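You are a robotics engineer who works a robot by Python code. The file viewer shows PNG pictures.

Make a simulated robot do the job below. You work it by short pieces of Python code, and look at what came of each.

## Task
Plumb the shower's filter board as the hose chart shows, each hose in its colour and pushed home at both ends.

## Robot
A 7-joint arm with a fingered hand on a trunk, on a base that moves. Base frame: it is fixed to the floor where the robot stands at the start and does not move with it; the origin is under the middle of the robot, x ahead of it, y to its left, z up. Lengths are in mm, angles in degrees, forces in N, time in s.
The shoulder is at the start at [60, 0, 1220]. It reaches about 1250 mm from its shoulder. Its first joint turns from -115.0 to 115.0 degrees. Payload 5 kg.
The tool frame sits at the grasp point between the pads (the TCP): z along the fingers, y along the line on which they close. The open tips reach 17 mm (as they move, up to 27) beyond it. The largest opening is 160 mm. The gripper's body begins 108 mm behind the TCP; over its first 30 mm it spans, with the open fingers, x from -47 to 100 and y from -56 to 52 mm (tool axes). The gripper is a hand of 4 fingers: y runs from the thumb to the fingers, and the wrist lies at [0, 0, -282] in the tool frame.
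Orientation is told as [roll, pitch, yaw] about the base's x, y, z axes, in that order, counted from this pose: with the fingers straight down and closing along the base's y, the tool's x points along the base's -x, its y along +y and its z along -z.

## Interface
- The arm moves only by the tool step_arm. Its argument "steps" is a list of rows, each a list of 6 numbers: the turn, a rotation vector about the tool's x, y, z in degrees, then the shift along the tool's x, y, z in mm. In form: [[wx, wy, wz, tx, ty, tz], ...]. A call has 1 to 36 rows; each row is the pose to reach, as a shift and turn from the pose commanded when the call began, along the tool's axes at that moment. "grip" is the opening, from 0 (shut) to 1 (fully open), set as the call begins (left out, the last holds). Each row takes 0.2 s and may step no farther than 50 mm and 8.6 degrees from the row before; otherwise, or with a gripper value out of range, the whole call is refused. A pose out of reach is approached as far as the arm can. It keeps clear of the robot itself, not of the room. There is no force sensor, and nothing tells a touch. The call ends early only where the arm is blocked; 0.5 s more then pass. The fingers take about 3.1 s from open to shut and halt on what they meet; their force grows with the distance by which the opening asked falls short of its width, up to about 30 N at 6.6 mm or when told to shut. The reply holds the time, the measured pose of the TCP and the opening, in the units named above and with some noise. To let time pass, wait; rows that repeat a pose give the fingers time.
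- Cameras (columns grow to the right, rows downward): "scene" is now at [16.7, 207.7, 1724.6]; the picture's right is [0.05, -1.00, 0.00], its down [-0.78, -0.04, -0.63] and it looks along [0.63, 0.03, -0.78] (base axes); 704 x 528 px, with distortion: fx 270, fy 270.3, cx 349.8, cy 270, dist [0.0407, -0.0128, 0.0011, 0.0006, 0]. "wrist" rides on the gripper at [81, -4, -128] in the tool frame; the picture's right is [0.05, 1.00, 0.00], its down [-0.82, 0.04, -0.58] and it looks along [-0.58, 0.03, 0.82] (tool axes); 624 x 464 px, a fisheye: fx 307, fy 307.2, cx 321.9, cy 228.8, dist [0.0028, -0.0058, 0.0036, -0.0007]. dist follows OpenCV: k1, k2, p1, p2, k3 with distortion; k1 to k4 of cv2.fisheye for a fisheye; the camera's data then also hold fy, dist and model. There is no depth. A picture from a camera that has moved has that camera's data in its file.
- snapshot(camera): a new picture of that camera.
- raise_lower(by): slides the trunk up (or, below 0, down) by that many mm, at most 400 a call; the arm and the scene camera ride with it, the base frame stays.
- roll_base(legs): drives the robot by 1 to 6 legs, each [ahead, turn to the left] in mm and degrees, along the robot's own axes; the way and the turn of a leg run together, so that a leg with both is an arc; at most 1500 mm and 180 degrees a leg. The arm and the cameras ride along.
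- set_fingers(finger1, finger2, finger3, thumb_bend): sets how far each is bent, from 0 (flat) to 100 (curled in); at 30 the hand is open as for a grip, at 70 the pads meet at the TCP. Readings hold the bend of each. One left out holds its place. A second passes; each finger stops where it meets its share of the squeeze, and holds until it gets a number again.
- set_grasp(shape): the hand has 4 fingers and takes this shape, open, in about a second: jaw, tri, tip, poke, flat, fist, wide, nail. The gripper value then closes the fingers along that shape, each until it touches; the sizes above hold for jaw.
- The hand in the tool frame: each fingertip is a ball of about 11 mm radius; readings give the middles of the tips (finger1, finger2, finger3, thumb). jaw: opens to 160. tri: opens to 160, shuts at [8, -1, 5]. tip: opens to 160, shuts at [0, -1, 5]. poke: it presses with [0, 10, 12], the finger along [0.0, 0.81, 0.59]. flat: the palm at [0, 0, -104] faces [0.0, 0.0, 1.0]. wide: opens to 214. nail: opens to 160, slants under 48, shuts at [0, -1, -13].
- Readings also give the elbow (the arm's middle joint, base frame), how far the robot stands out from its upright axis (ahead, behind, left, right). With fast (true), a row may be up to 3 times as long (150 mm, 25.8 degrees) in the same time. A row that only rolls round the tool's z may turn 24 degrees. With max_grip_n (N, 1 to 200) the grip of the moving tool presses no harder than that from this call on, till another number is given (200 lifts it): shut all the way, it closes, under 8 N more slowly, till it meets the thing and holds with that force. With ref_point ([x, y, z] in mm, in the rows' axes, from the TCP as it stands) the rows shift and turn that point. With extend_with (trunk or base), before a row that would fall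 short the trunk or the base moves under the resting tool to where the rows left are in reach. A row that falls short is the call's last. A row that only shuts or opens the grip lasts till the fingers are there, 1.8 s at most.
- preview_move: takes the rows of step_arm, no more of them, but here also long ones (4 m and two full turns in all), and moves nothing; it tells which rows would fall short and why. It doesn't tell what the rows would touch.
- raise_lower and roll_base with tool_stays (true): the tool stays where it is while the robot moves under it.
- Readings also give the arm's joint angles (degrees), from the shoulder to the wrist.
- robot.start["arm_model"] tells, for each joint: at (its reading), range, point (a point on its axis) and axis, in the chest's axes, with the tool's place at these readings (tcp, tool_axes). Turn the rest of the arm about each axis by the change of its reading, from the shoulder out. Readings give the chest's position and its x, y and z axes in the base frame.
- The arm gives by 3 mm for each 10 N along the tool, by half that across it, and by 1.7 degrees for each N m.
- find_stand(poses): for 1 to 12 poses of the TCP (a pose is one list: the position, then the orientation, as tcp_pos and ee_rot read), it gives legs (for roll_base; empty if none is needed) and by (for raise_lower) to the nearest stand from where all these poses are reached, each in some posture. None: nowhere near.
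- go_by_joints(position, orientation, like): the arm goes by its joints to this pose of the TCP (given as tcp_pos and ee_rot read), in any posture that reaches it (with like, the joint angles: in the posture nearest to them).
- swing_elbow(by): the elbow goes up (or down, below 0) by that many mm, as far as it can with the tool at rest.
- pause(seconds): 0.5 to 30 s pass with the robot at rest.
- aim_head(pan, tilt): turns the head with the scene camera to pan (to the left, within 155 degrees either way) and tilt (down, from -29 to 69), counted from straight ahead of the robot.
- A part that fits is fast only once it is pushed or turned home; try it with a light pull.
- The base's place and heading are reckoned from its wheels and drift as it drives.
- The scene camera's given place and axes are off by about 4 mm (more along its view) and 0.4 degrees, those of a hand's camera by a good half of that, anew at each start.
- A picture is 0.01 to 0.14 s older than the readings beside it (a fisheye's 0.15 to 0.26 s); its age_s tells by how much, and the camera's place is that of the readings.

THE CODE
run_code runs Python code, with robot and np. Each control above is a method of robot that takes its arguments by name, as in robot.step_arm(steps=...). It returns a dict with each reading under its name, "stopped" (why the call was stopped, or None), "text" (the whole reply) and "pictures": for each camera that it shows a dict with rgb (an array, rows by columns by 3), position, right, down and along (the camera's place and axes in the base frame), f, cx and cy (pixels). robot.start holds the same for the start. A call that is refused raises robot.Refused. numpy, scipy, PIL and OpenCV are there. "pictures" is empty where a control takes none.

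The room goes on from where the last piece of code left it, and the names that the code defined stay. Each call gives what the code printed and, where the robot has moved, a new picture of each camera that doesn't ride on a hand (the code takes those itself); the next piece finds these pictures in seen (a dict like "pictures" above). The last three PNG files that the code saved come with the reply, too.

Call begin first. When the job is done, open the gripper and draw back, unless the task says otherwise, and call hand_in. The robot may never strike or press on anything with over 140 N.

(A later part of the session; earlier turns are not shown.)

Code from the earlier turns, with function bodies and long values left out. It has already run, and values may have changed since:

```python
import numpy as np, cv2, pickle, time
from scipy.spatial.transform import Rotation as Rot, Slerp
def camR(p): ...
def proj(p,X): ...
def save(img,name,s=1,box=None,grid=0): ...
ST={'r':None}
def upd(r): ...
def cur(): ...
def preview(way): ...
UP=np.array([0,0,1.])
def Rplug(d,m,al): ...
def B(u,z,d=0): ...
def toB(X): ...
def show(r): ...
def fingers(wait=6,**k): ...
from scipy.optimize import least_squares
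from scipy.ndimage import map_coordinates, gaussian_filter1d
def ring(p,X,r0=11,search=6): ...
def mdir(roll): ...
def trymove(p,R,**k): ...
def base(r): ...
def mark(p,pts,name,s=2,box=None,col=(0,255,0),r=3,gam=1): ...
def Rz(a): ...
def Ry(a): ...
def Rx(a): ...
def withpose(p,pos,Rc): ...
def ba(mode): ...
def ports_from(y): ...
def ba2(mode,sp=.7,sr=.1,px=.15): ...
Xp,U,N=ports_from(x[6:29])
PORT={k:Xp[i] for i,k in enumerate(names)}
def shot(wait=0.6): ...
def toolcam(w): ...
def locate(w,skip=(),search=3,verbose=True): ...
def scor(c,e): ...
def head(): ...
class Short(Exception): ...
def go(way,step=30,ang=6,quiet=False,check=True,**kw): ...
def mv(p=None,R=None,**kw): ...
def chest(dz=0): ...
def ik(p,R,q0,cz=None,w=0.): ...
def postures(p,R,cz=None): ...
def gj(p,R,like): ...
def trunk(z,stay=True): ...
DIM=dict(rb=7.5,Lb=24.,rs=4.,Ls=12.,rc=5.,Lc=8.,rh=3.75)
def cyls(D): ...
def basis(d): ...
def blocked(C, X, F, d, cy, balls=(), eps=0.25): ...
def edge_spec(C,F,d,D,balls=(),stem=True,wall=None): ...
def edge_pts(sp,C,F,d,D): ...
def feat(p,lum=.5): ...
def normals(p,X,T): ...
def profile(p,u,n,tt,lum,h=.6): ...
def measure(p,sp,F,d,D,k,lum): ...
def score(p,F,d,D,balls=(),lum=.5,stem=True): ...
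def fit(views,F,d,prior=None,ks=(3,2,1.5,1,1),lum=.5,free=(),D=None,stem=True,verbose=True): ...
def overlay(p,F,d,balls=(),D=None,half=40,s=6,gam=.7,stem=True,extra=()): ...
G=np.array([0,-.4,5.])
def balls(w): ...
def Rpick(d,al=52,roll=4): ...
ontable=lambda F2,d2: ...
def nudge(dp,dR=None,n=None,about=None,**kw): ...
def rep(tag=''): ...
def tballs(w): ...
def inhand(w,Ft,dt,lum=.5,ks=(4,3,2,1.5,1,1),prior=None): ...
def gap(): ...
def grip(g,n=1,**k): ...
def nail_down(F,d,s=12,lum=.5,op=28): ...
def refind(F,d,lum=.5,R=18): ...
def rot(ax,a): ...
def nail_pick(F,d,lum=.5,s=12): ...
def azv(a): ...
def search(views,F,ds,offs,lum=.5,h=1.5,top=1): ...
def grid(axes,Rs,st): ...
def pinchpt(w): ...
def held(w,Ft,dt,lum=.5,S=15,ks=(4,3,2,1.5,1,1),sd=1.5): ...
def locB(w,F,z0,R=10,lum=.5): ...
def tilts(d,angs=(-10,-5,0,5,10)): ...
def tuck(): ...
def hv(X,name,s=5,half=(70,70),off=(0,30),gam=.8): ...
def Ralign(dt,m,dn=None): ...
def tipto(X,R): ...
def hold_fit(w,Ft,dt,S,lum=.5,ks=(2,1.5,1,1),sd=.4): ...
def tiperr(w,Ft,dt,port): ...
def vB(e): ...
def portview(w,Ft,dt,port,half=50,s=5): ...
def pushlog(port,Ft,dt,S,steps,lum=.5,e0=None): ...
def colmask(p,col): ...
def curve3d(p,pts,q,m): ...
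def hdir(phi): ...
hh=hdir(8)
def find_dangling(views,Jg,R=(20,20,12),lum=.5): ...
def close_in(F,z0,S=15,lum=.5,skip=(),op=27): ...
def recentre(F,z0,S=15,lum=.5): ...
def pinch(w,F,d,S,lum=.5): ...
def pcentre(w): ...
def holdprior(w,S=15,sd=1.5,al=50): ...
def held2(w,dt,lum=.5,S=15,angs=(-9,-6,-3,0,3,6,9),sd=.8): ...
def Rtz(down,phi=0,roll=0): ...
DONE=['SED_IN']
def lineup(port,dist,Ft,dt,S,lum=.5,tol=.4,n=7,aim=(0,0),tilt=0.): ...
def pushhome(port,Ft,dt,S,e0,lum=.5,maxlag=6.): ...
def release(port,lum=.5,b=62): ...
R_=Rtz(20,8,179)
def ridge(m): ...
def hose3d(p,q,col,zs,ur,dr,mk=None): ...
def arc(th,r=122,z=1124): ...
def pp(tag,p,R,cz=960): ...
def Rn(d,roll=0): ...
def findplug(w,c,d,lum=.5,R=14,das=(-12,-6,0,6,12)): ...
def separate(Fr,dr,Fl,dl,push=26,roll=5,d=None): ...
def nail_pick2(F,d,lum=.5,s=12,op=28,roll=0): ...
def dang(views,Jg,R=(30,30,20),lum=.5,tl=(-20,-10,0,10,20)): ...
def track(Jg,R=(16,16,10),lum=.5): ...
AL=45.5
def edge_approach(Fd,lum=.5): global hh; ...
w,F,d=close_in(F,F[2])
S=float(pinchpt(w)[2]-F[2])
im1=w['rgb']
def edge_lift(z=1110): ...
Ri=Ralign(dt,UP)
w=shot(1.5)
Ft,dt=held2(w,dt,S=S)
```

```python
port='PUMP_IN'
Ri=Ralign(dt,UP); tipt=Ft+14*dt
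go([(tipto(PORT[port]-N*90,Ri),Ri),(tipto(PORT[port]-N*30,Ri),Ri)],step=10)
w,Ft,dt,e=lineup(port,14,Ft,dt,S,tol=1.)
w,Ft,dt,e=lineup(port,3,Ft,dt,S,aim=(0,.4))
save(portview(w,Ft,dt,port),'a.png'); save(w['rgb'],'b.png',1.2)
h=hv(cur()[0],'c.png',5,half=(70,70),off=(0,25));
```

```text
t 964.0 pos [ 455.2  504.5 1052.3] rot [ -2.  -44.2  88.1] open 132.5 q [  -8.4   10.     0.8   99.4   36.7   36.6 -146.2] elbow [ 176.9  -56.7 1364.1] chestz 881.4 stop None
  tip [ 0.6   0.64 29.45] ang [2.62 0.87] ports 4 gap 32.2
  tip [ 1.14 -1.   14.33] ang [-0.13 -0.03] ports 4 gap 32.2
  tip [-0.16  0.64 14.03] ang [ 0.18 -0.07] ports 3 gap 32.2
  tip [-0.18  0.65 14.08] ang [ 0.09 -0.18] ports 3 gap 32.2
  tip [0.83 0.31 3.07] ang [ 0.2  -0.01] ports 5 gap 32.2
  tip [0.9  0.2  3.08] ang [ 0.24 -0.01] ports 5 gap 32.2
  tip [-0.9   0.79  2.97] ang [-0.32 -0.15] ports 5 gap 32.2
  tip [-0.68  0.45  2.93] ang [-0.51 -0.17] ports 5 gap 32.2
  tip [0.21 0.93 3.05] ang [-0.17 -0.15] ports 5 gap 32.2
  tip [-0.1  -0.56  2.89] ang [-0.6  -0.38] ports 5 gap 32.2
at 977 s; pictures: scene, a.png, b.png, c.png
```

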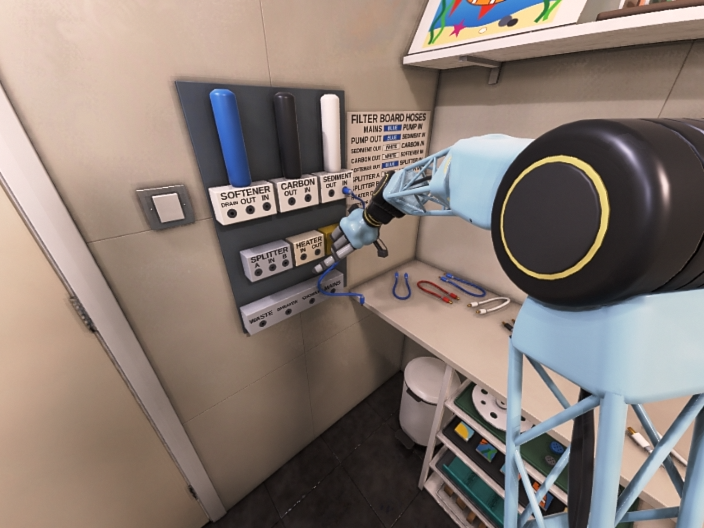

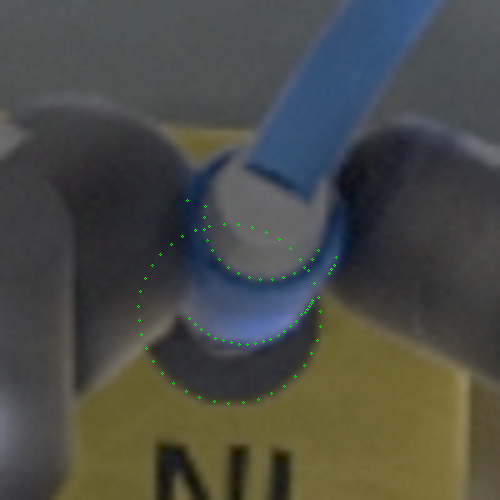

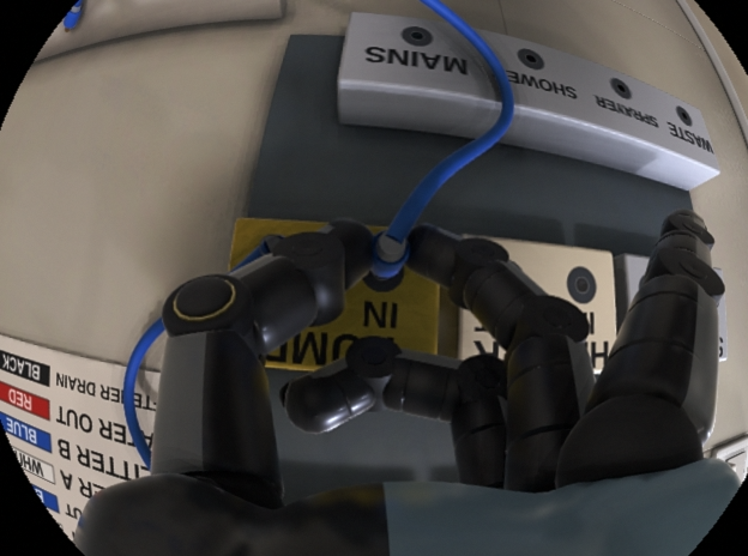

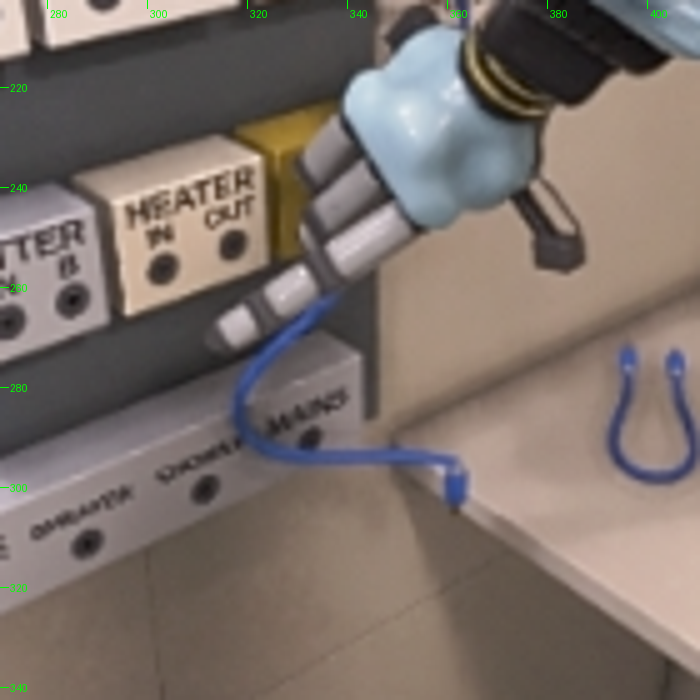

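```python
def lineup(port,dist,Ft,dt,S,lum=.5,tol=.55,n=9,aim=(0,0),tilt=0.):
    for i in range(n):
        w=locate(shot(),skip=[port]+DONE,verbose=False)
        Ft,dt=hold_fit(w,Ft,dt,S,lum,ks=(1.5,1,1)); e,an=tiperr(w,Ft,dt,port); print('  tip',e,'ang',an,'ports',w.get('nports'),'gap %.1f'%gap())
        e=e-np.r_[aim,0]; r=np.hypot(e[0],e[1])
        if r<tol and abs(e[2]-dist)<1.3 and (np.abs(an).max()<1.5 or dist<8): break
        if i==n-1: break
        dR=None; k=1. if r>2 else .65
        if np.abs(an).max()>=1.0 and dist>8: dR=Rot.align_vectors([N],[w['R']@dt])[0].as_matrix()
        nudge(vB([-e[0]*k,-e[1]*k,dist-e[2]]),dR,about=Ft+14*dt)
    return w,Ft,dt,e
w,Ft,dt,e=lineup(port,3,Ft,dt,S,aim=(0,.3))
ok,w,Ft,dt,lag=pushhome(port,Ft,dt,S,e[2]); print(ok)
```

```text
tip [-0.06 -0.53  2.88] ang [-0.52 -0.44] ports 5 gap 32.2
  tip [0.19 0.45 2.74] ang [-0.16  0.12] ports 5 gap 32.2
  cmd 3.0 lag 0.7 hand [0.71 1.14 0.42] seen [0.84 1.08 0.37] ang [0.05 0.  ] gap 32.2 np 5
  cmd 6.0 lag 0.7 hand [ 0.21  0.82 -2.52] seen [-0.07  0.86 -2.53] ang [-0.69  0.24] gap 32.2 np 5
  cmd 9.0 lag 1.3 hand [ 0.46  0.48 -4.93] seen [-0.05  0.88 -4.93] ang [-0.74  0.62] gap 32.2 np 4
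  cmd 12.0 lag 1.7 hand [ 0.46  0.23 -7.52] seen [-0.02  0.95 -7.47] ang [-0.83  1.42] gap 32.2 np 4
  cmd 15.0 lag 3.1 hand [ 0.31  0.32 -9.19] seen [-0.15  0.96 -9.14] ang [-0.55  1.31] gap 32.2 np 4
  cmd 17.0 lag 4.0 hand [  0.31   0.64 -10.22] seen [ -0.29   0.88 -10.21] ang [-0.8   0.52] gap 32.2 np 4
  cmd 19.0 lag 3.5 hand [  0.21   0.76 -12.76] seen [ -0.19   0.81 -12.75] ang [-0.35  0.21] gap 32.2 np 4
  cmd 21.0 lag 4.4 hand [  0.39   0.86 -13.84] seen [ -0.1    0.85 -13.69] ang [-0.19 -0.07] gap 32.0 np 4
  cmd 23.0 lag 6.3 hand [  0.52   0.8  -13.97] seen [ -0.13   0.89 -13.79] ang [-0.25  0.06] gap 32.0 np 4
  cmd 14.5 lag -1.7 hand [ -0.29   0.66 -13.52] seen [  0.01   0.87 -13.4 ] ang [0.69 0.35] gap 32.6 np 4
  pull test: fast 0.46
True
at 992 s; pictures: scene, a.png
```

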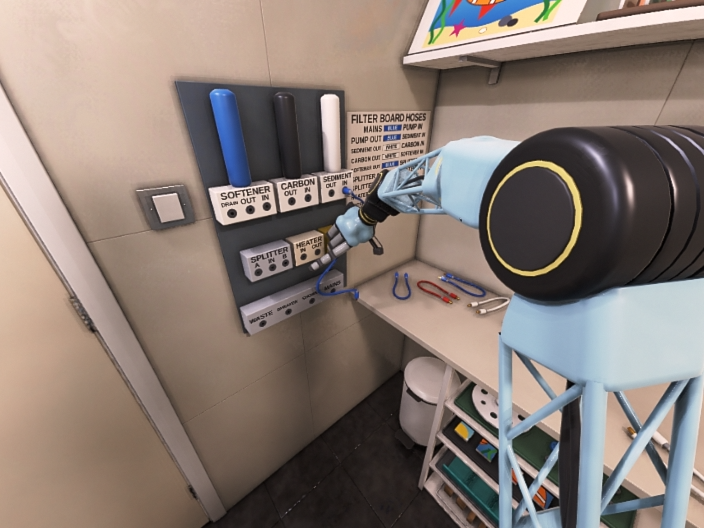

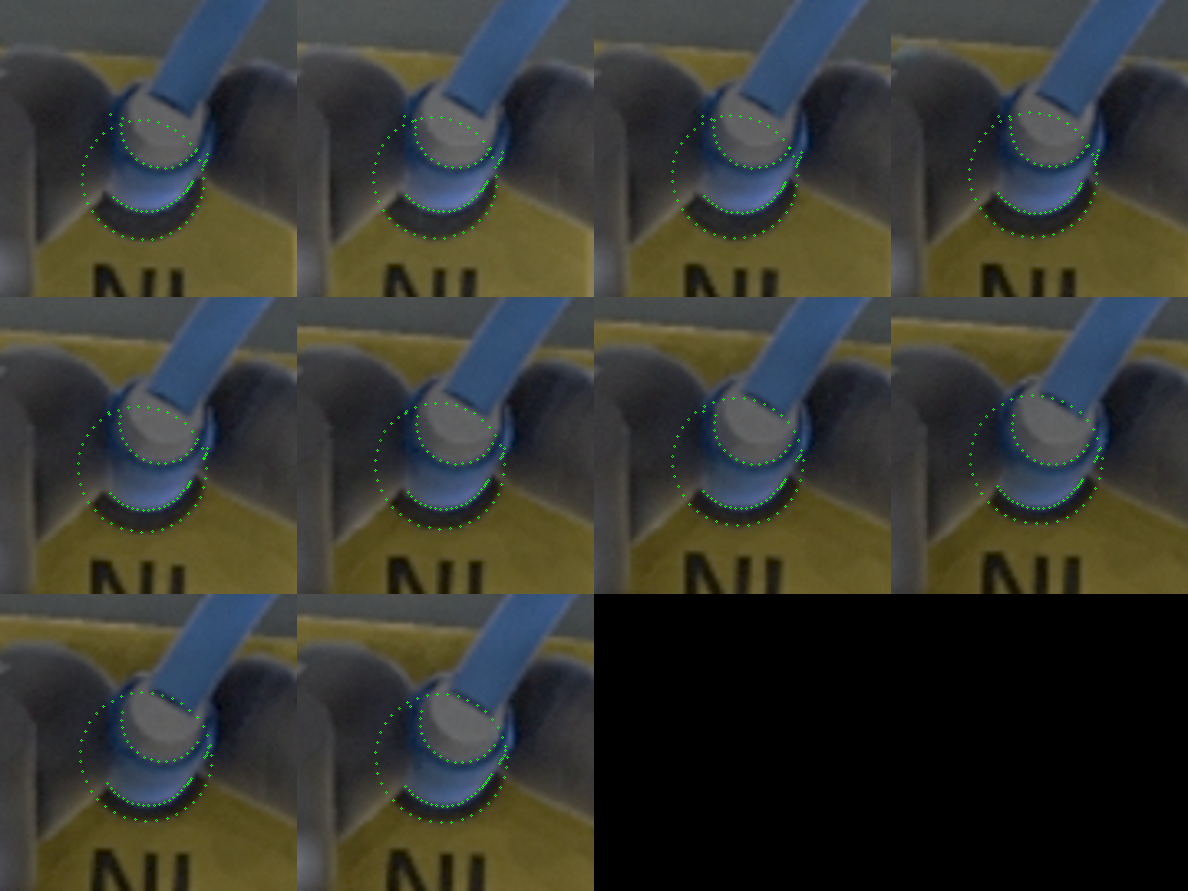

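```python
im=release(port,b=63); save(im,'a.png')
w=shot(); nudge(-w['R'][:,2]*25-N*15,n=5)
go([(B(430,1040,150),Rtz(42))],step=15)
w=shot(2); h=head()
Fd,dd=dang([w,h],B(465,872,45),R=(30,40,14),tl=(0,))
save(mark(w,[Fd,Fd-32*dd],None,1),'b.png',1.3); hv(PORT['MAINS'],'c.png',5,half=(70,70),off=(0,-10));
```

```text
seated front face [-0.14  0.42 -0.57] ang [0.4  0.59]
t 999.3 pos [ 466.   416.1 1040.5] rot [  0.1 -48.1  85.4] open 137.3 q [  -0.3    2.8    1.1  111.5   51.6   36.5 -163.5] elbow [ 147.3 -111.4 1377.4] chestz 882.3 stop None
fit F [515.12 517.88 841.48] d [-0.005, -0.015, -1.0] n 186 med px 0.112 {}
score 8.05 F [472.23 841.48  43.04] joint [472.34 873.48  42.55] d [-0.    0.02 -1.  ]
at 1001 s; pictures: scene, a.png, b.png, c.png
```

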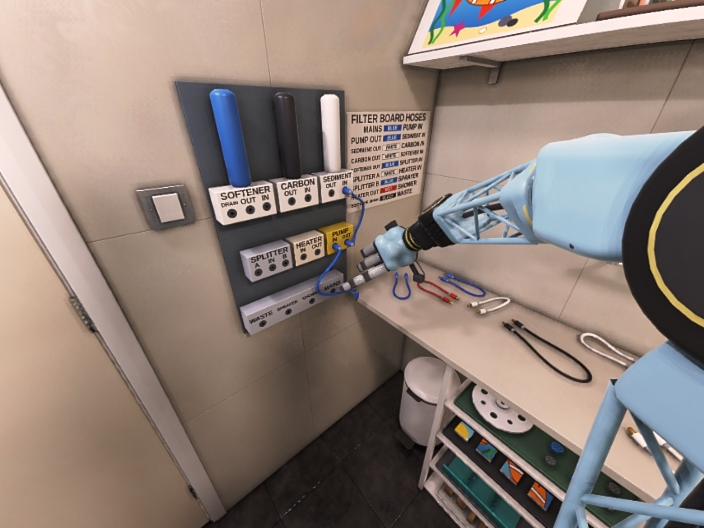

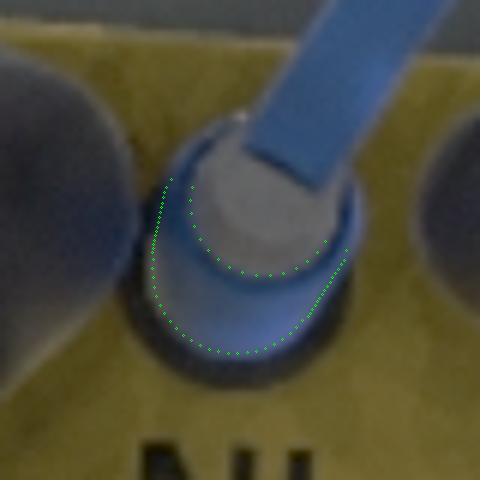

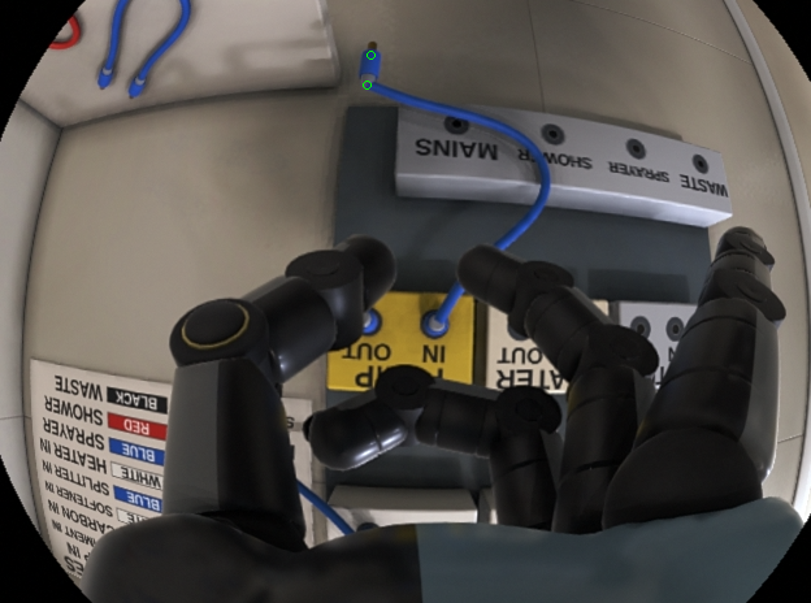

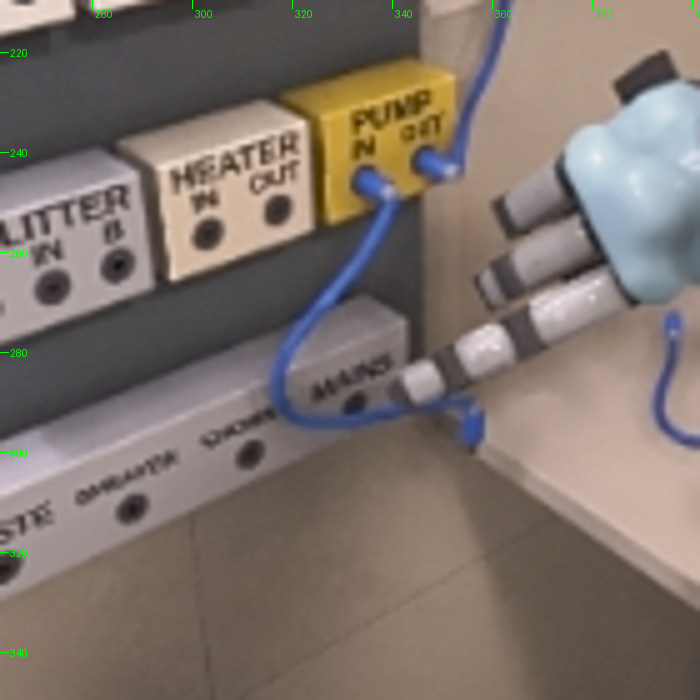

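```python
def board_approach(Fd,phi=8,lum=.5,cz=None,op=34):
    global hh
    hh=hdir(phi); Rg=Rplug(-UP,-hh,AL); P=Fd+UP*15-Rg@G
    upd(robot.set_grasp(shape='tip')); grip(op/160,3,max_grip_n=200)
    pf=P-hh*130+UP*60
    if cz: trunk(cz,stay=False)
    go([((cur()[0]+pf)/2-N*30,Rtz(40)@Rz(90)),(pf,Rg)],step=25,ang=8)
    mv(P-hh*50+UP*40,Rg,quiet=True); w1=locate(shot(1.),skip=DONE,verbose=False)
    mv(P-hh*40,Rg,step=15); w2=locate(shot(1.),skip=DONE,verbose=False)
    F=find_dangling([w1,w2],Fd+UP*32,R=(12,12,6),lum=lum)
    save(np.hstack([overlay(v,F,-UP,balls(v),half=60,s=4) for v in (w1,w2)]),'a.png'); save(w2['rgb'],'b.png',1.2)
    return F
Rg=Rplug(-UP,-hdir(8),AL)
for cz in (720,780):
    pp('grasp %d'%cz,Fd+UP*15,Rg,cz); pp('ins',PORT['MAINS']-N*18,Rtz(45.5),cz)
```

```text
grasp 720
    [-24.  20. -27.  93.  58.  50.  11.]
    [-7. 18. -5. 93. 49. 45. 16.]
    [-38.  24. -46.  93.  66.  56.   7.]
    [ -14.   19.  -15.   93. -127.  -47. -167.]
    [ 48.  41.  80.  93. -27.  37.  71.]
    [19. 20. 29. 93. 33. 38. 26.]
    [   4.   18.    9.   93. -137.  -42. -160.]
    [41. 29. 61. 93.  4. 34. 48.]
    [  21.   20.   32.   93. -149.  -38. -152.]
    [ 49.  50.  90.  93. -44.  43.  83.]
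ins
    [ -21.   14.  -10.   96.   40.   36. -144.]
    [-68.  40. -87.  96. -97. -67.  15.]
    [ -61.   24.  -65.   96. -114.  -50.   20.]
    [ -37.   15.  -30.   96.   48.   39. -150.]
    [ 38.  26.  67.  96. 164. -31.  78.]
    [   1.   14.   16.   96.   28.   33. -136.]
    [ -30.   15.  -22.   96. -136.  -38.   33.]
    [ 42.  55. 101.  96. 110. -54. 113.]
    [ 42.  32.  77.  96. -32.  34. -90.]
    [ -11.   14.    1.   96. -145.  -35.   39.]
    [  25.   18.   47.   96.    8.   30. -121.]
    [ 42.  32.  77.  96. 148. -34.  90.]
    [   6.   15.   22.   96. -155.  -32.   47.]
grasp 780
    [-22.  22. -24.  98.  63.  46.   3.]
    [-4. 20. -1. 98. 53. 39.  9.]
    [-35.  25. -42.  98.  71.  52.  -0.]
    [  -6.   20.   -4.   98. -125.  -40. -172.]
    [ 47.  44.  78.  98. -32.  32.  74.]
    [32. 27. 47. 98. 20. 29. 32.]
    [   8.   21.   14.   98. -134.  -36. -167.]
    [11. 21. 18. 98. 44. 35. 15.]
    [41. 33. 63. 98. -2. 28. 50.]
    [  23.   24.   34.   98. -147.  -32. -157.]
    [ 49.  51.  86.  98. -48.  37.  84.]
ins
    [ -16.   16.   -4.  101.   45.   30. -151.]
    [-66.  37. -78. 101. -96. -59.  10.]
    [ -56.   25.  -57.  101. -110.  -45.   14.]
    [ -35.   17.  -28.  101.   55.   35. -158.]
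    [ 37.  29.  66. 101. -23.  25. -97.]
    [ -27.   16.  -18.  101. -129.  -32.   25.]
    [  11.   17.   28.  101.   25.   25. -136.]
    [ 43.  55.  95. 101. 108. -46. 116.]
    [ 38.  30.  69. 101. 153. -25.  86.]
    [  -8.   16.    5.  101. -140.  -28.   32.]
    [  27.   22.   50.  101.    3.   23. -118.]
    [ 42.  38.  79. 101. -47.  31. -79.]
    [   7.   17.   24.  101. -152.  -26.   41.]
at 1001 s; pictures: none, as the robot has not moved
```

```python
trunk(730)
F=board_approach(Fd)
```

```text
t 1004.2 pos [ 464.4  415.5 1040.7] rot [  0.2 -48.   85.2] open 137.3 q [  -1.4    0.    -0.1   95.2   37.2   50.4 -144. ] elbow [ 128.5 -132.2 1227.3] chestz 727.1 stop None
t 1012.4 pos [523.5 384.1 919.6] rot [  0.   45.8 -86.7] open 33.6 q [  2.2   7.   -5.2 101.1  48.5  53.3  10.8] elbow [ 178.6  -92.  1218.7] chestz 727.1 stop None
t 1015.3 pos [516.8 473.4 861.4] rot [ -0.4  45.6 -86.9] open 33.6 q [-1.5 14.8 -1.8 98.3 50.1 45.  12. ] elbow [ 217.8  -36.9 1197.2] chestz 727.1 stop None
fit F [515.05 516.9  843.95] d [-0.001, -0.002, -1.0] n 156 med px 0.161 {}
score 8.45 F [472.23 843.95  44.02]
at 1016 s; pictures: scene, a.png, b.png
```

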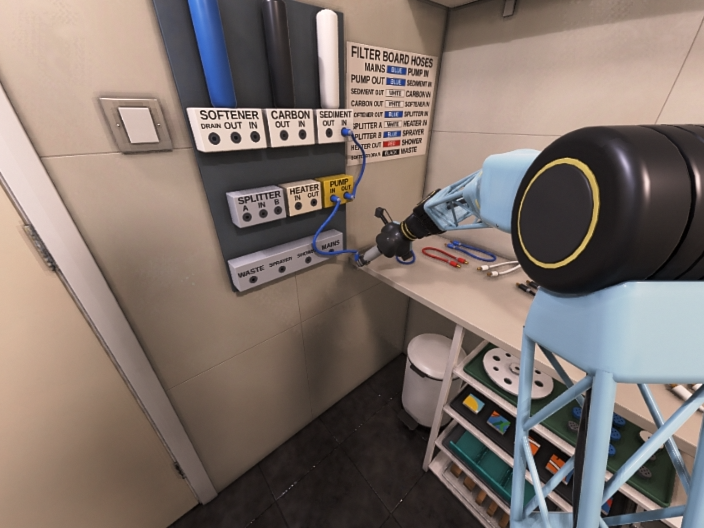

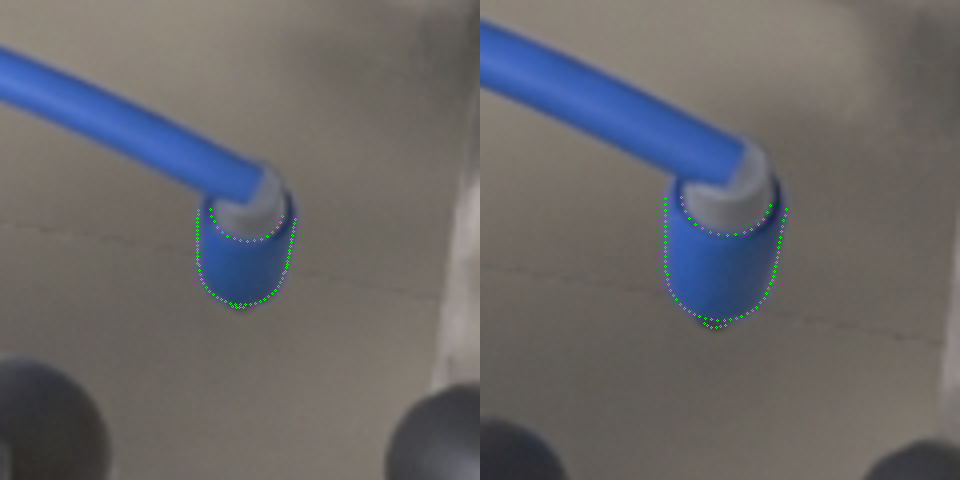

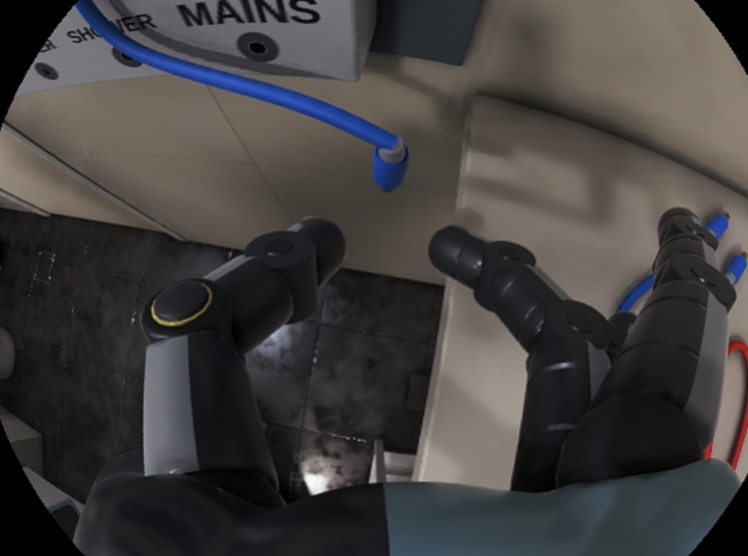

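```python
def close_in(F,z0,S=15,lum=.5,op=27):
    w=shot(); nudge(F+UP*S-pinchpt(w)-hh*18,n=4); grip(op/160,2)
    w=shot(1); F,d=locB(w,F,z0,R=8,lum=lum); nudge(F+UP*S-pinchpt(w),n=4)
    for it in range(6):
        w=shot(1); F,d=locB(w,F,z0,R=6,lum=lum); e=F+UP*S-pinchpt(w); print('  err',np.array([e@hh,e@np.cross(hh,UP),e[2]]))
        if abs(e@hh)<.6 and abs(e@np.cross(hh,UP))<1.2 and abs(e[2])<1.5: break
        if it<5: nudge(e*(.6 if np.linalg.norm(e)<2.5 else 1))
    return w,F,d
w,F,d=close_in(F,F[2]); S=float(pinchpt(w)[2]-F[2]); print('S',S); im1=w['rgb']
w,Ft,dt=pinch(w,F,d,S)
save(np.hstack([im1,w['rgb']]),'a.png',1.1)
save(overlay(toolcam(w),Ft,dt,tballs(w),half=40,s=6),'b.png')
```

```text
fit F [515.02 519.02 842.43] d [0.0, -0.006, -1.0] n 72 med px 0.131 {}
fit F [515.1  517.91 842.4 ] d [-0.001, -0.007, -1.0] n 72 med px 0.13 {}
  err [-0.22 -0.57 -0.83]
S 15.829735858825302
tip 12.8 [27.0, 68.0, 26.0, 67.0] [[30.2, 95.2, 4.2], [-0.9, 15.3, 4.5], [-30.2, 95.2, 4.5], [-0.2, -15.9, 3.4]]
   scores [np.float32(5.56), np.float32(5.56), np.float32(5.56), np.float32(5.56)]
fit F [-11.3    0.53  14.97] d [-0.725, -0.036, 0.688] n 31 med px 0.037 {}
   alpha 46.5 yaw -2.1 s -15.3 off [0.4  0.08 0.42] gap 31.2 tip [-21.45   0.02  24.6 ]
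at 1027 s; pictures: scene, a.png, b.png
```

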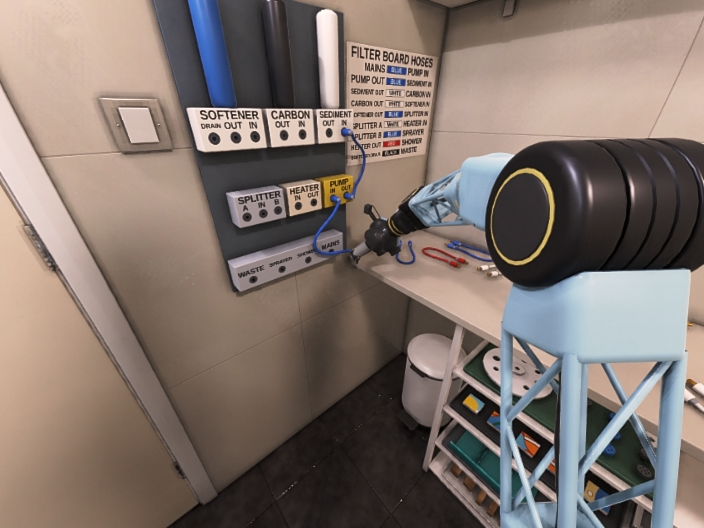

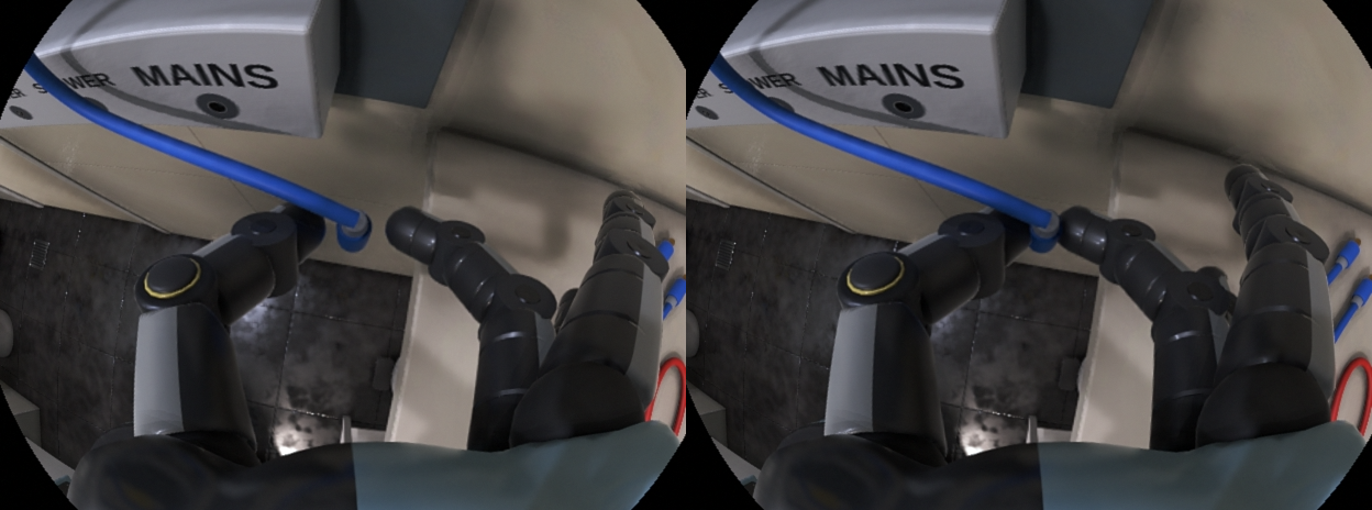

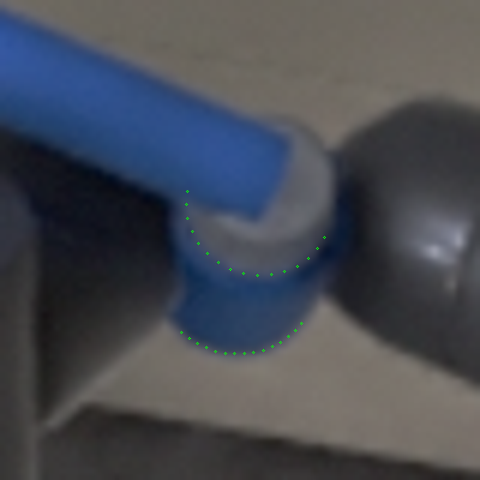

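```python
def board_turn(port,pm,roll=0,via=None):
    global tipt
    nudge(-N*35+UP*10,n=4); fingers(finger1=0); tuck()
    if gap()<27: raise Short('lost')
    Ri=Ralign(dt,mdir(roll)); tipt=Ft+14*dt; pe=tipto(PORT[port]-N*45,Ri)
    way=[(pm,Rtz(18,0,179)),(pm,Rtz(18,0,90)),((pm+pe)/2-N*12,Rtz(36,0,40)),(pe,Ri)]
    go(way[:2],step=12,ang=7,quiet=True); w=shot(); im=w['rgb']
    go(way[2:],step=12,ang=6); w=shot(1.); save(np.hstack([im,w['rgb']]),'b.png',1.1)
    return w
port='MAINS'
w=board_turn(port,B(420,890,100))
Ft,dt=held2(w,dt,S=S)
w,Ft,dt,e=lineup(port,14,Ft,dt,S,tol=1.)
w,Ft,dt,e=lineup(port,3,Ft,dt,S,aim=(0,.4))
save(portview(w,Ft,dt,port),'a.png'); h=hv(cur()[0],'c.png',5,half=(70,70),off=(0,-10));
```

```text
fingers 131.6 [1.0, 68.0, 100.0, 67.0] [[30.0, 126.6, -17.7], [-0.9, 15.3, 4.5], [-29.7, -25.0, -52.1], [-0.2, -15.9, 3.4]]
t 1044.2 pos [441.2 488.7 883.5] rot [ -2.6 -43.5  89.7] open 131.6 q [  -5.7    8.5    3.9  103.    37.1   35.4 -148.4] elbow [ 171.3  -69.8 1215.1] chestz 727.1 stop None
   scores [np.float32(5.85), np.float32(5.84), np.float32(5.8), np.float32(5.85)]
fit F [-11.93   0.4   14.32] d [-0.759, -0.041, 0.65] n 32 med px 0.092 {}
   alpha 49.4 yaw -2.3 s -15.3 off [0.3  0.03 0.35] gap 31.2 tip [-22.55  -0.17  23.41]
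  tip [ 1.02  1.42 45.82] ang [0.01 2.96] ports 1 gap 31.2
  tip [ 0.3   1.78 12.97] ang [-0.49  0.56] ports None gap 31.2
  tip [ 0.26  0.34 15.17] ang [-0.53  0.68] ports None gap 31.2
  tip [ 0.31  0.34 15.16] ang [-0.51  0.71] ports None gap 31.2
  tip [-0.66 -0.53  2.19] ang [-0.95  0.6 ] ports None gap 31.2
  tip [-0.4  0.3  4.3] ang [-1.08  0.53] ports None gap 31.2
  tip [-0.21  0.47  2.28] ang [-1.15  0.53] ports None gap 31.2
at 1052 s; pictures: scene, b.png, a.png, c.png
```

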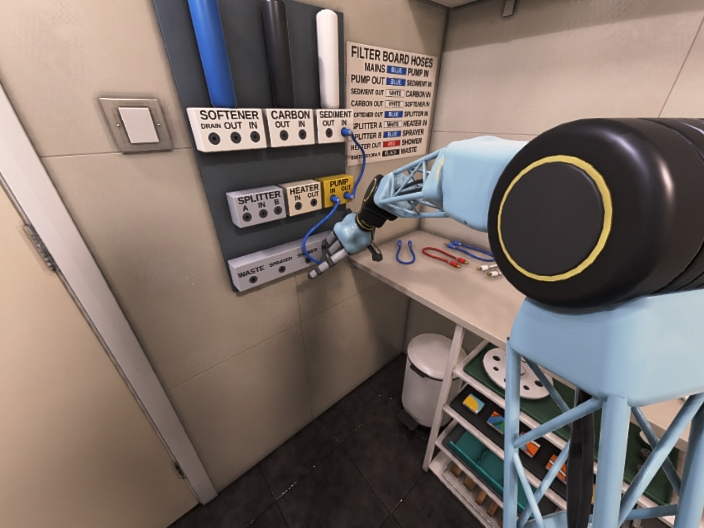

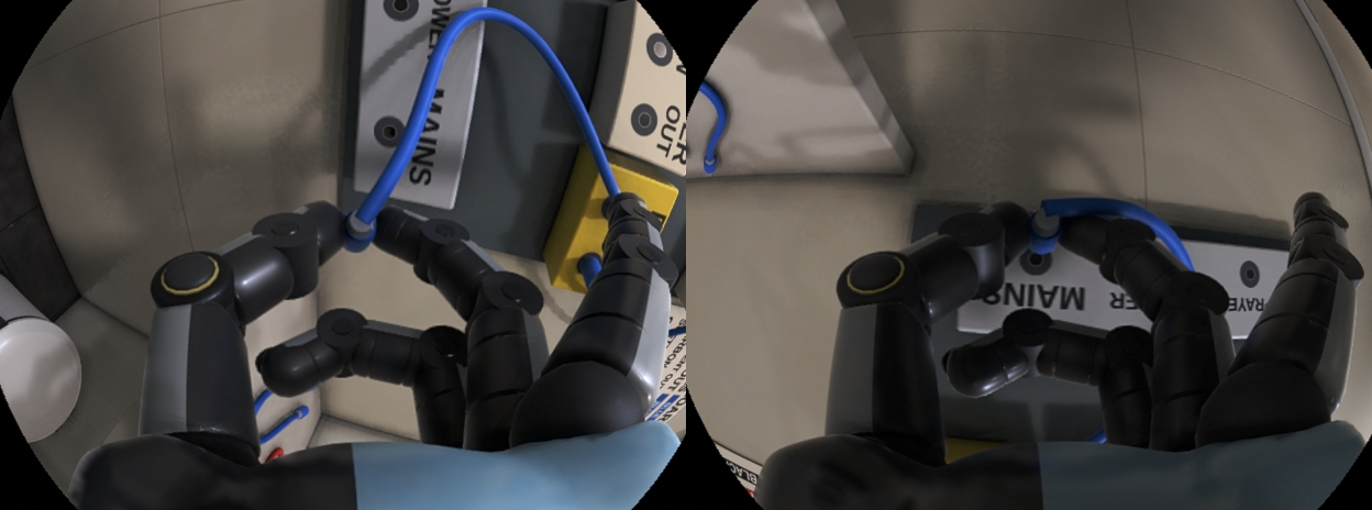

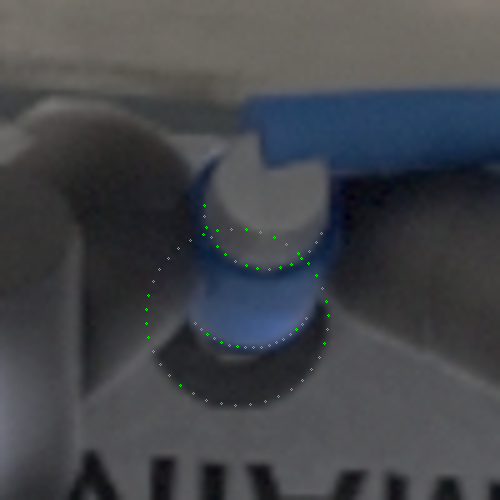

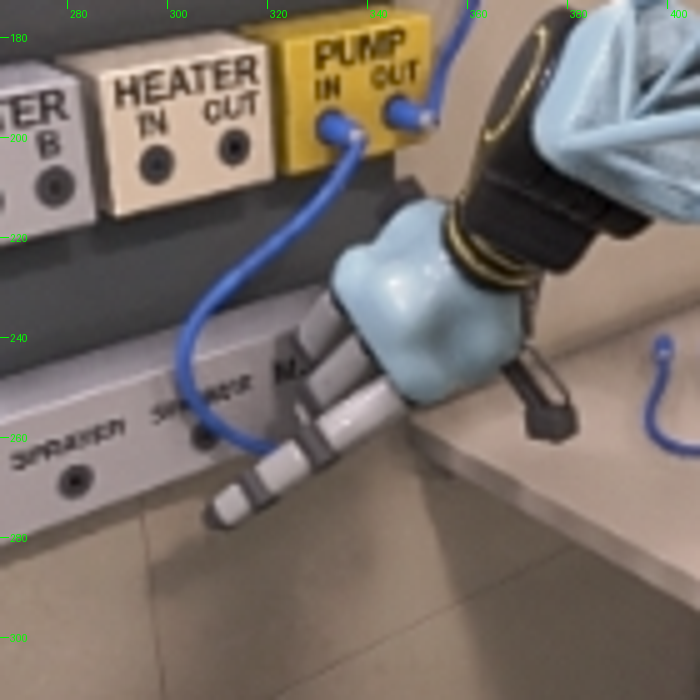

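```python
def ringpart(w,port,Ft,dt,r0=10.95,verbose=False):
    """shift the camera pose so that the visible arc of the port's own ring fits"""
    g=cv2.cvtColor(w['rgb'],cv2.COLOR_RGB2GRAY).astype(np.float32)**.6
    th=np.linspace(0,2*np.pi,72,endpoint=False); dirs=np.cos(th)[:,None]*U+np.sin(th)[:,None]*UP
    Fw=w['tcp']+w['R']@Ft; dw=w['R']@dt; C=PORT[port].copy()
    cy=[(r+1.2,a-1,b+1) for r,a,b in cyls(DIM)[:3]]; bl=[(c,r+2.5) for c,r in balls(w)]
    ok=np.ones(72,bool)
    for r in (r0-1.2,r0+1.5): ok&=~blocked(w['position'],C+dirs*r,Fw,dw,cy,bl)
    ok&=(dirs@(w['R']@np.array([-.7,0,-.7])))>-.25
    if ok.sum()<12: return w
    D_=dirs[ok]; rr=np.arange(r0-1.8,r0+1.8,.1)
    for it in range(3):
        q=proj(w,C+D_[:,None,:]*rr[None,:,None]); s=map_coordinates(g,[q[...,1],q[...,0]],order=1,mode='nearest')
        d=np.maximum(gaussian_filter1d(s,3,axis=1,order=1,mode='nearest'),0)**2; re=(d*rr).sum(1)/(d.sum(1)+1e-9)
        st=np.sqrt(d.max(1)); wt=np.minimum(st/np.percentile(st,75),1)**2
        A=np.c_[D_@U,D_[:,2]]
        sol=least_squares(lambda x:np.r_[(A@x-(re-r0))*wt,x*.05],[0,0],loss='cauchy',f_scale=.15); x=sol.x
        C=C+x[0]*U+x[1]*UP
    sh=PORT[port]-C; rms=np.median(np.abs(sol.fun[:-2]))
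    if verbose: print('   ring shift',np.array([sh@U,sh[2]]),'n',ok.sum(),'med',round(rms,2))
    if rms>.2 or np.linalg.norm(sh)>3: return w
    c=withpose(w,w['position']+sh,camR(w)); c['tcp']=w['tcp']+sh; c['nports']=(w.get('nports') or 0)+.5
    return c
for i in range(3):
    w=locate(shot(),skip=[port]+DONE,verbose=False); w_=ringpart(w,port,Ft,dt,verbose=True); print(tiperr(w,Ft,dt,port)[0],tiperr(w_,Ft,dt,port)[0])
save(portview(w_,Ft,dt,port),'a.png')
```

```text
ring shift [-0.12 -0.41] n 23 med 0.07
[-0.21  0.47  2.28] [-0.33  0.06  2.28]
   ring shift [-0.19 -0.4 ] n 23 med 0.06
[-0.15  0.46  2.28] [-0.33  0.06  2.28]
   ring shift [-0.19 -0.38] n 23 med 0.06
[-0.15  0.47  2.28] [-0.34  0.09  2.28]
at 1054 s; pictures: scene, a.png
```

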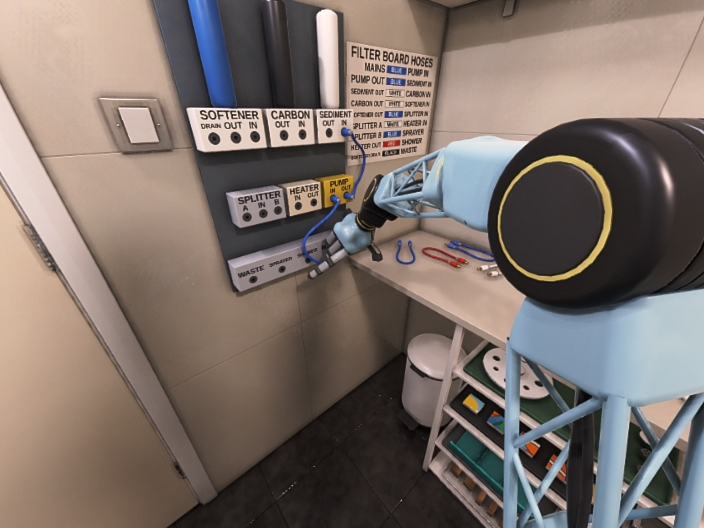

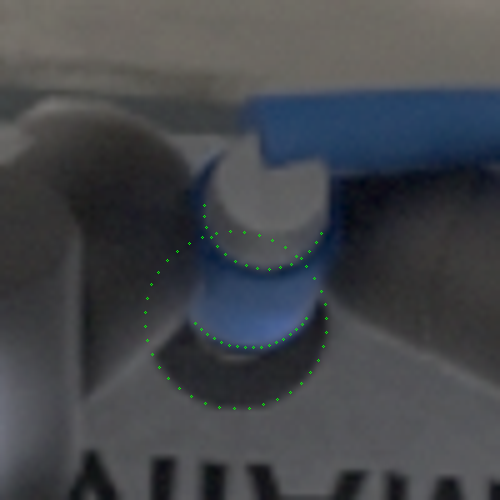

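```python
def lineup(port,dist,Ft,dt,S,lum=.5,tol=.55,n=9,aim=(0,0),tilt=0.):
    for i in range(n):
        w=locate(shot(),skip=[port]+DONE,verbose=False)
        Ft,dt=hold_fit(w,Ft,dt,S,lum,ks=(1.5,1,1))
        w=ringpart(w,port,Ft,dt)
        e,an=tiperr(w,Ft,dt,port); print('  tip',e,'ang',an,'ports',w.get('nports'),'gap %.1f'%gap())
        e=e-np.r_[aim,0]; r=np.hypot(e[0],e[1])
        if r<tol and abs(e[2]-dist)<1.3 and (np.abs(an).max()<1.5 or dist<8): break
        if i==n-1: break
        dR=None; k=1. if r>2 else .65; dz=dist-e[2]
        if np.abs(an).max()>=1.0 and dist>8: dR=Rot.align_vectors([N],[w['R']@dt])[0].as_matrix()
        nudge(vB([-e[0]*k,-e[1]*k,dz*(1 if abs(dz)>2 else .5)]),dR,about=Ft+14*dt)
    return w,Ft,dt,e
w,Ft,dt,e=lineup(port,3,Ft,dt,S,aim=(0,.45))
ok,w,Ft,dt,lag=pushhome(port,Ft,dt,S,e[2]); print(ok)
```

```text
tip [-0.42 -0.02  2.28] ang [-1.2   0.37] ports 0.5 gap 31.2
  tip [0.69 0.12 3.04] ang [-1.07  0.61] ports 0.5 gap 31.2
  tip [0.57 0.07 3.04] ang [-1.14  0.41] ports 0.5 gap 31.2
  tip [0.01 1.16 3.7 ] ang [-1.22  0.58] ports 0.5 gap 31.2
  tip [0.08 1.15 3.69] ang [-1.08  0.62] ports 0.5 gap 31.2
  tip [-0.7   0.08  2.84] ang [-1.19  0.53] ports 0.5 gap 31.2
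  tip [0.12 0.05 2.19] ang [-1.15  0.58] ports 0.5 gap 31.2
  cmd 3.0 lag 0.1 hand [ 1.  -0.5 -0.7] seen [ 1.27 -0.05 -0.7 ] ang [-0.76  1.56] gap 31.2 np None
  cmd 6.0 lag 0.3 hand [-0.64  1.25 -3.48] seen [-0.54  1.95 -3.46] ang [-0.85  2.05] gap 31.2 np None
  cmd 9.0 lag 0.6 hand [ 0.45  0.31 -6.16] seen [ 0.29  0.84 -6.14] ang [-1.35  1.8 ] gap 31.2 np None
  cmd 12.0 lag 1.6 hand [ 0.15  0.91 -8.17] seen [ 0.07  1.36 -8.16] ang [-1.27  1.78] gap 31.2 np None
  cmd 14.0 lag 2.5 hand [ 0.35 -0.01 -9.29] seen [-0.03  0.87 -9.24] ang [-1.68  2.46] gap 31.2 np None
  cmd 16.0 lag 4.1 hand [ 0.22  0.12 -9.74] seen [-0.27  1.08 -9.69] ang [-1.88  2.54] gap 31.2 np None
  cmd 18.0 lag 3.1 hand [  0.68   1.39 -12.76] seen [  0.19   2.5  -12.7 ] ang [-1.67  2.89] gap 31.2 np None
  cmd 20.0 lag 3.4 hand [  0.4    0.6  -14.43] seen [ -0.18   1.67 -14.38] ang [-1.84  2.88] gap 31.2 np None
  cmd 22.0 lag 5.0 hand [  0.27   0.79 -14.84] seen [ -0.24   1.58 -14.79] ang [-1.45  2.23] gap 31.2 np None
  cmd 24.0 lag 6.5 hand [ -0.06  -0.12 -15.35] seen [ -0.5    0.43 -14.84] ang [-0.88  1.27] gap 30.3 np None
  cmd 15.3 lag -0.7 hand [ -0.82   0.43 -13.89] seen [ -0.53   1.36 -13.86] ang [-0.07  2.23] gap 31.2 np None
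  pull test: fast 1.46
True
at 1074 s; pictures: scene, a.png
```

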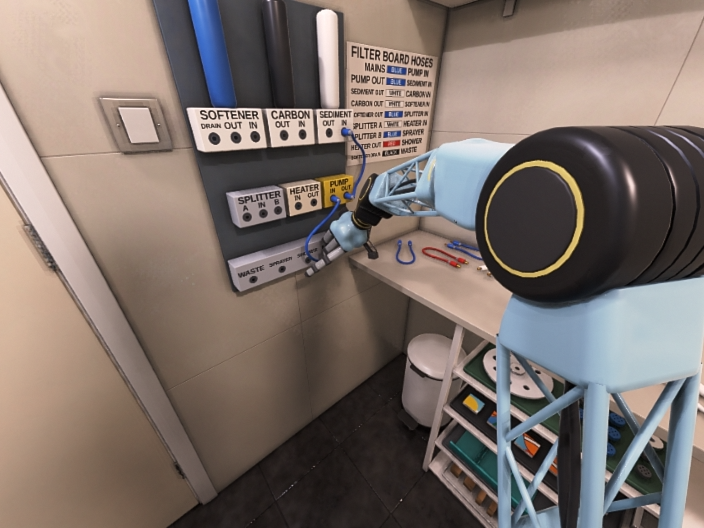

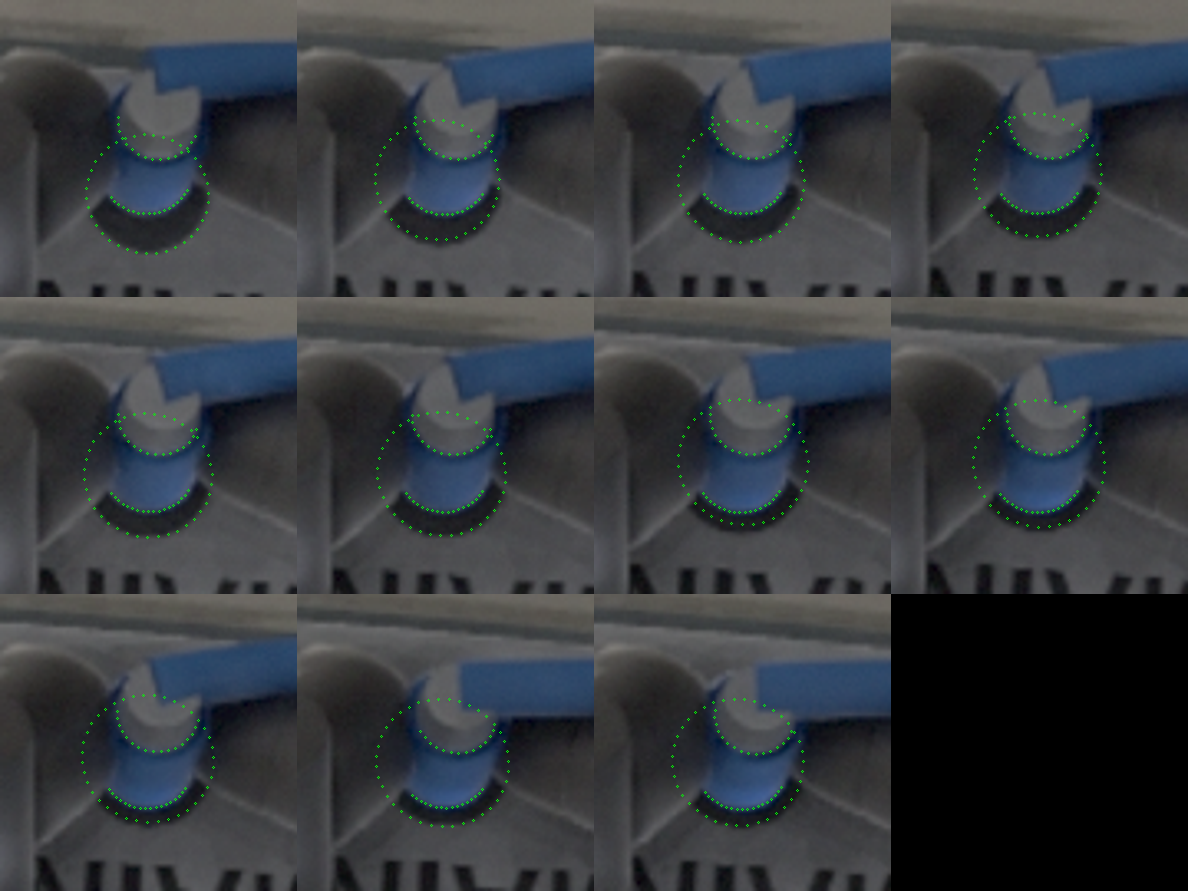

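```python
im=release(port,b=62); save(im,'a.png')
w=shot(); nudge(-w['R'][:,2]*25-N*15,n=5)
go([(B(410,930,170),Rtz(42))],step=15)
go([(B(380,975,170),Rtz(30,0,90)),(B(330,975,150),R_)],step=25,ang=8)
w=locate(shot(2),skip=DONE); h=head(); save(w['rgb'],'b.png',1.3)
hose3d(w,h,'blue',range(885,1040,15),(230,560),(-30,170))
```

```text
seated front face [ 0.02  0.24 -1.22] ang [0.47 2.48]
t 1080.9 pos [443.6 394.6 931.6] rot [  0.1 -47.7  84.9] open 144.3 q [  -0.4   -1.9    1.2  110.6   45.6   40.1 -155.8] elbow [ 119.2 -142.1 1228.4] chestz 728.0 stop None
t 1086.5 pos [362.9 422.5 975.6] rot [  3.2  70.1 -83. ] open 144.3 q [ -0.3  -6.1   3.1 121.6  88.6  41.9 -17.6] elbow [  91.4 -167.6 1227.1] chestz 728.0 stop None
ports 3 corr [ 0.19 -0.59 -0.71 -0.05 -0.03  0.02] res 0.047
885 [(2.7, 356, 48)]
900 []
915 []
930 []
945 []
960 []
975 [(5.6, 460, 62)]
990 [(4.2, 448, 48), (4.0, 447, 54), (2.3, 443, 77)]
1005 [(5.7, 441, 24), (4.4, 436, 44)]
1020 [(7.8, 430, 28), (7.8, 426, 38), (7.5, 432, 21)]
1035 [(8.0, 416, 44), (8.0, 416, 43), (8.0, 416, 42)]
at 1088 s; pictures: scene, a.png, b.png
```

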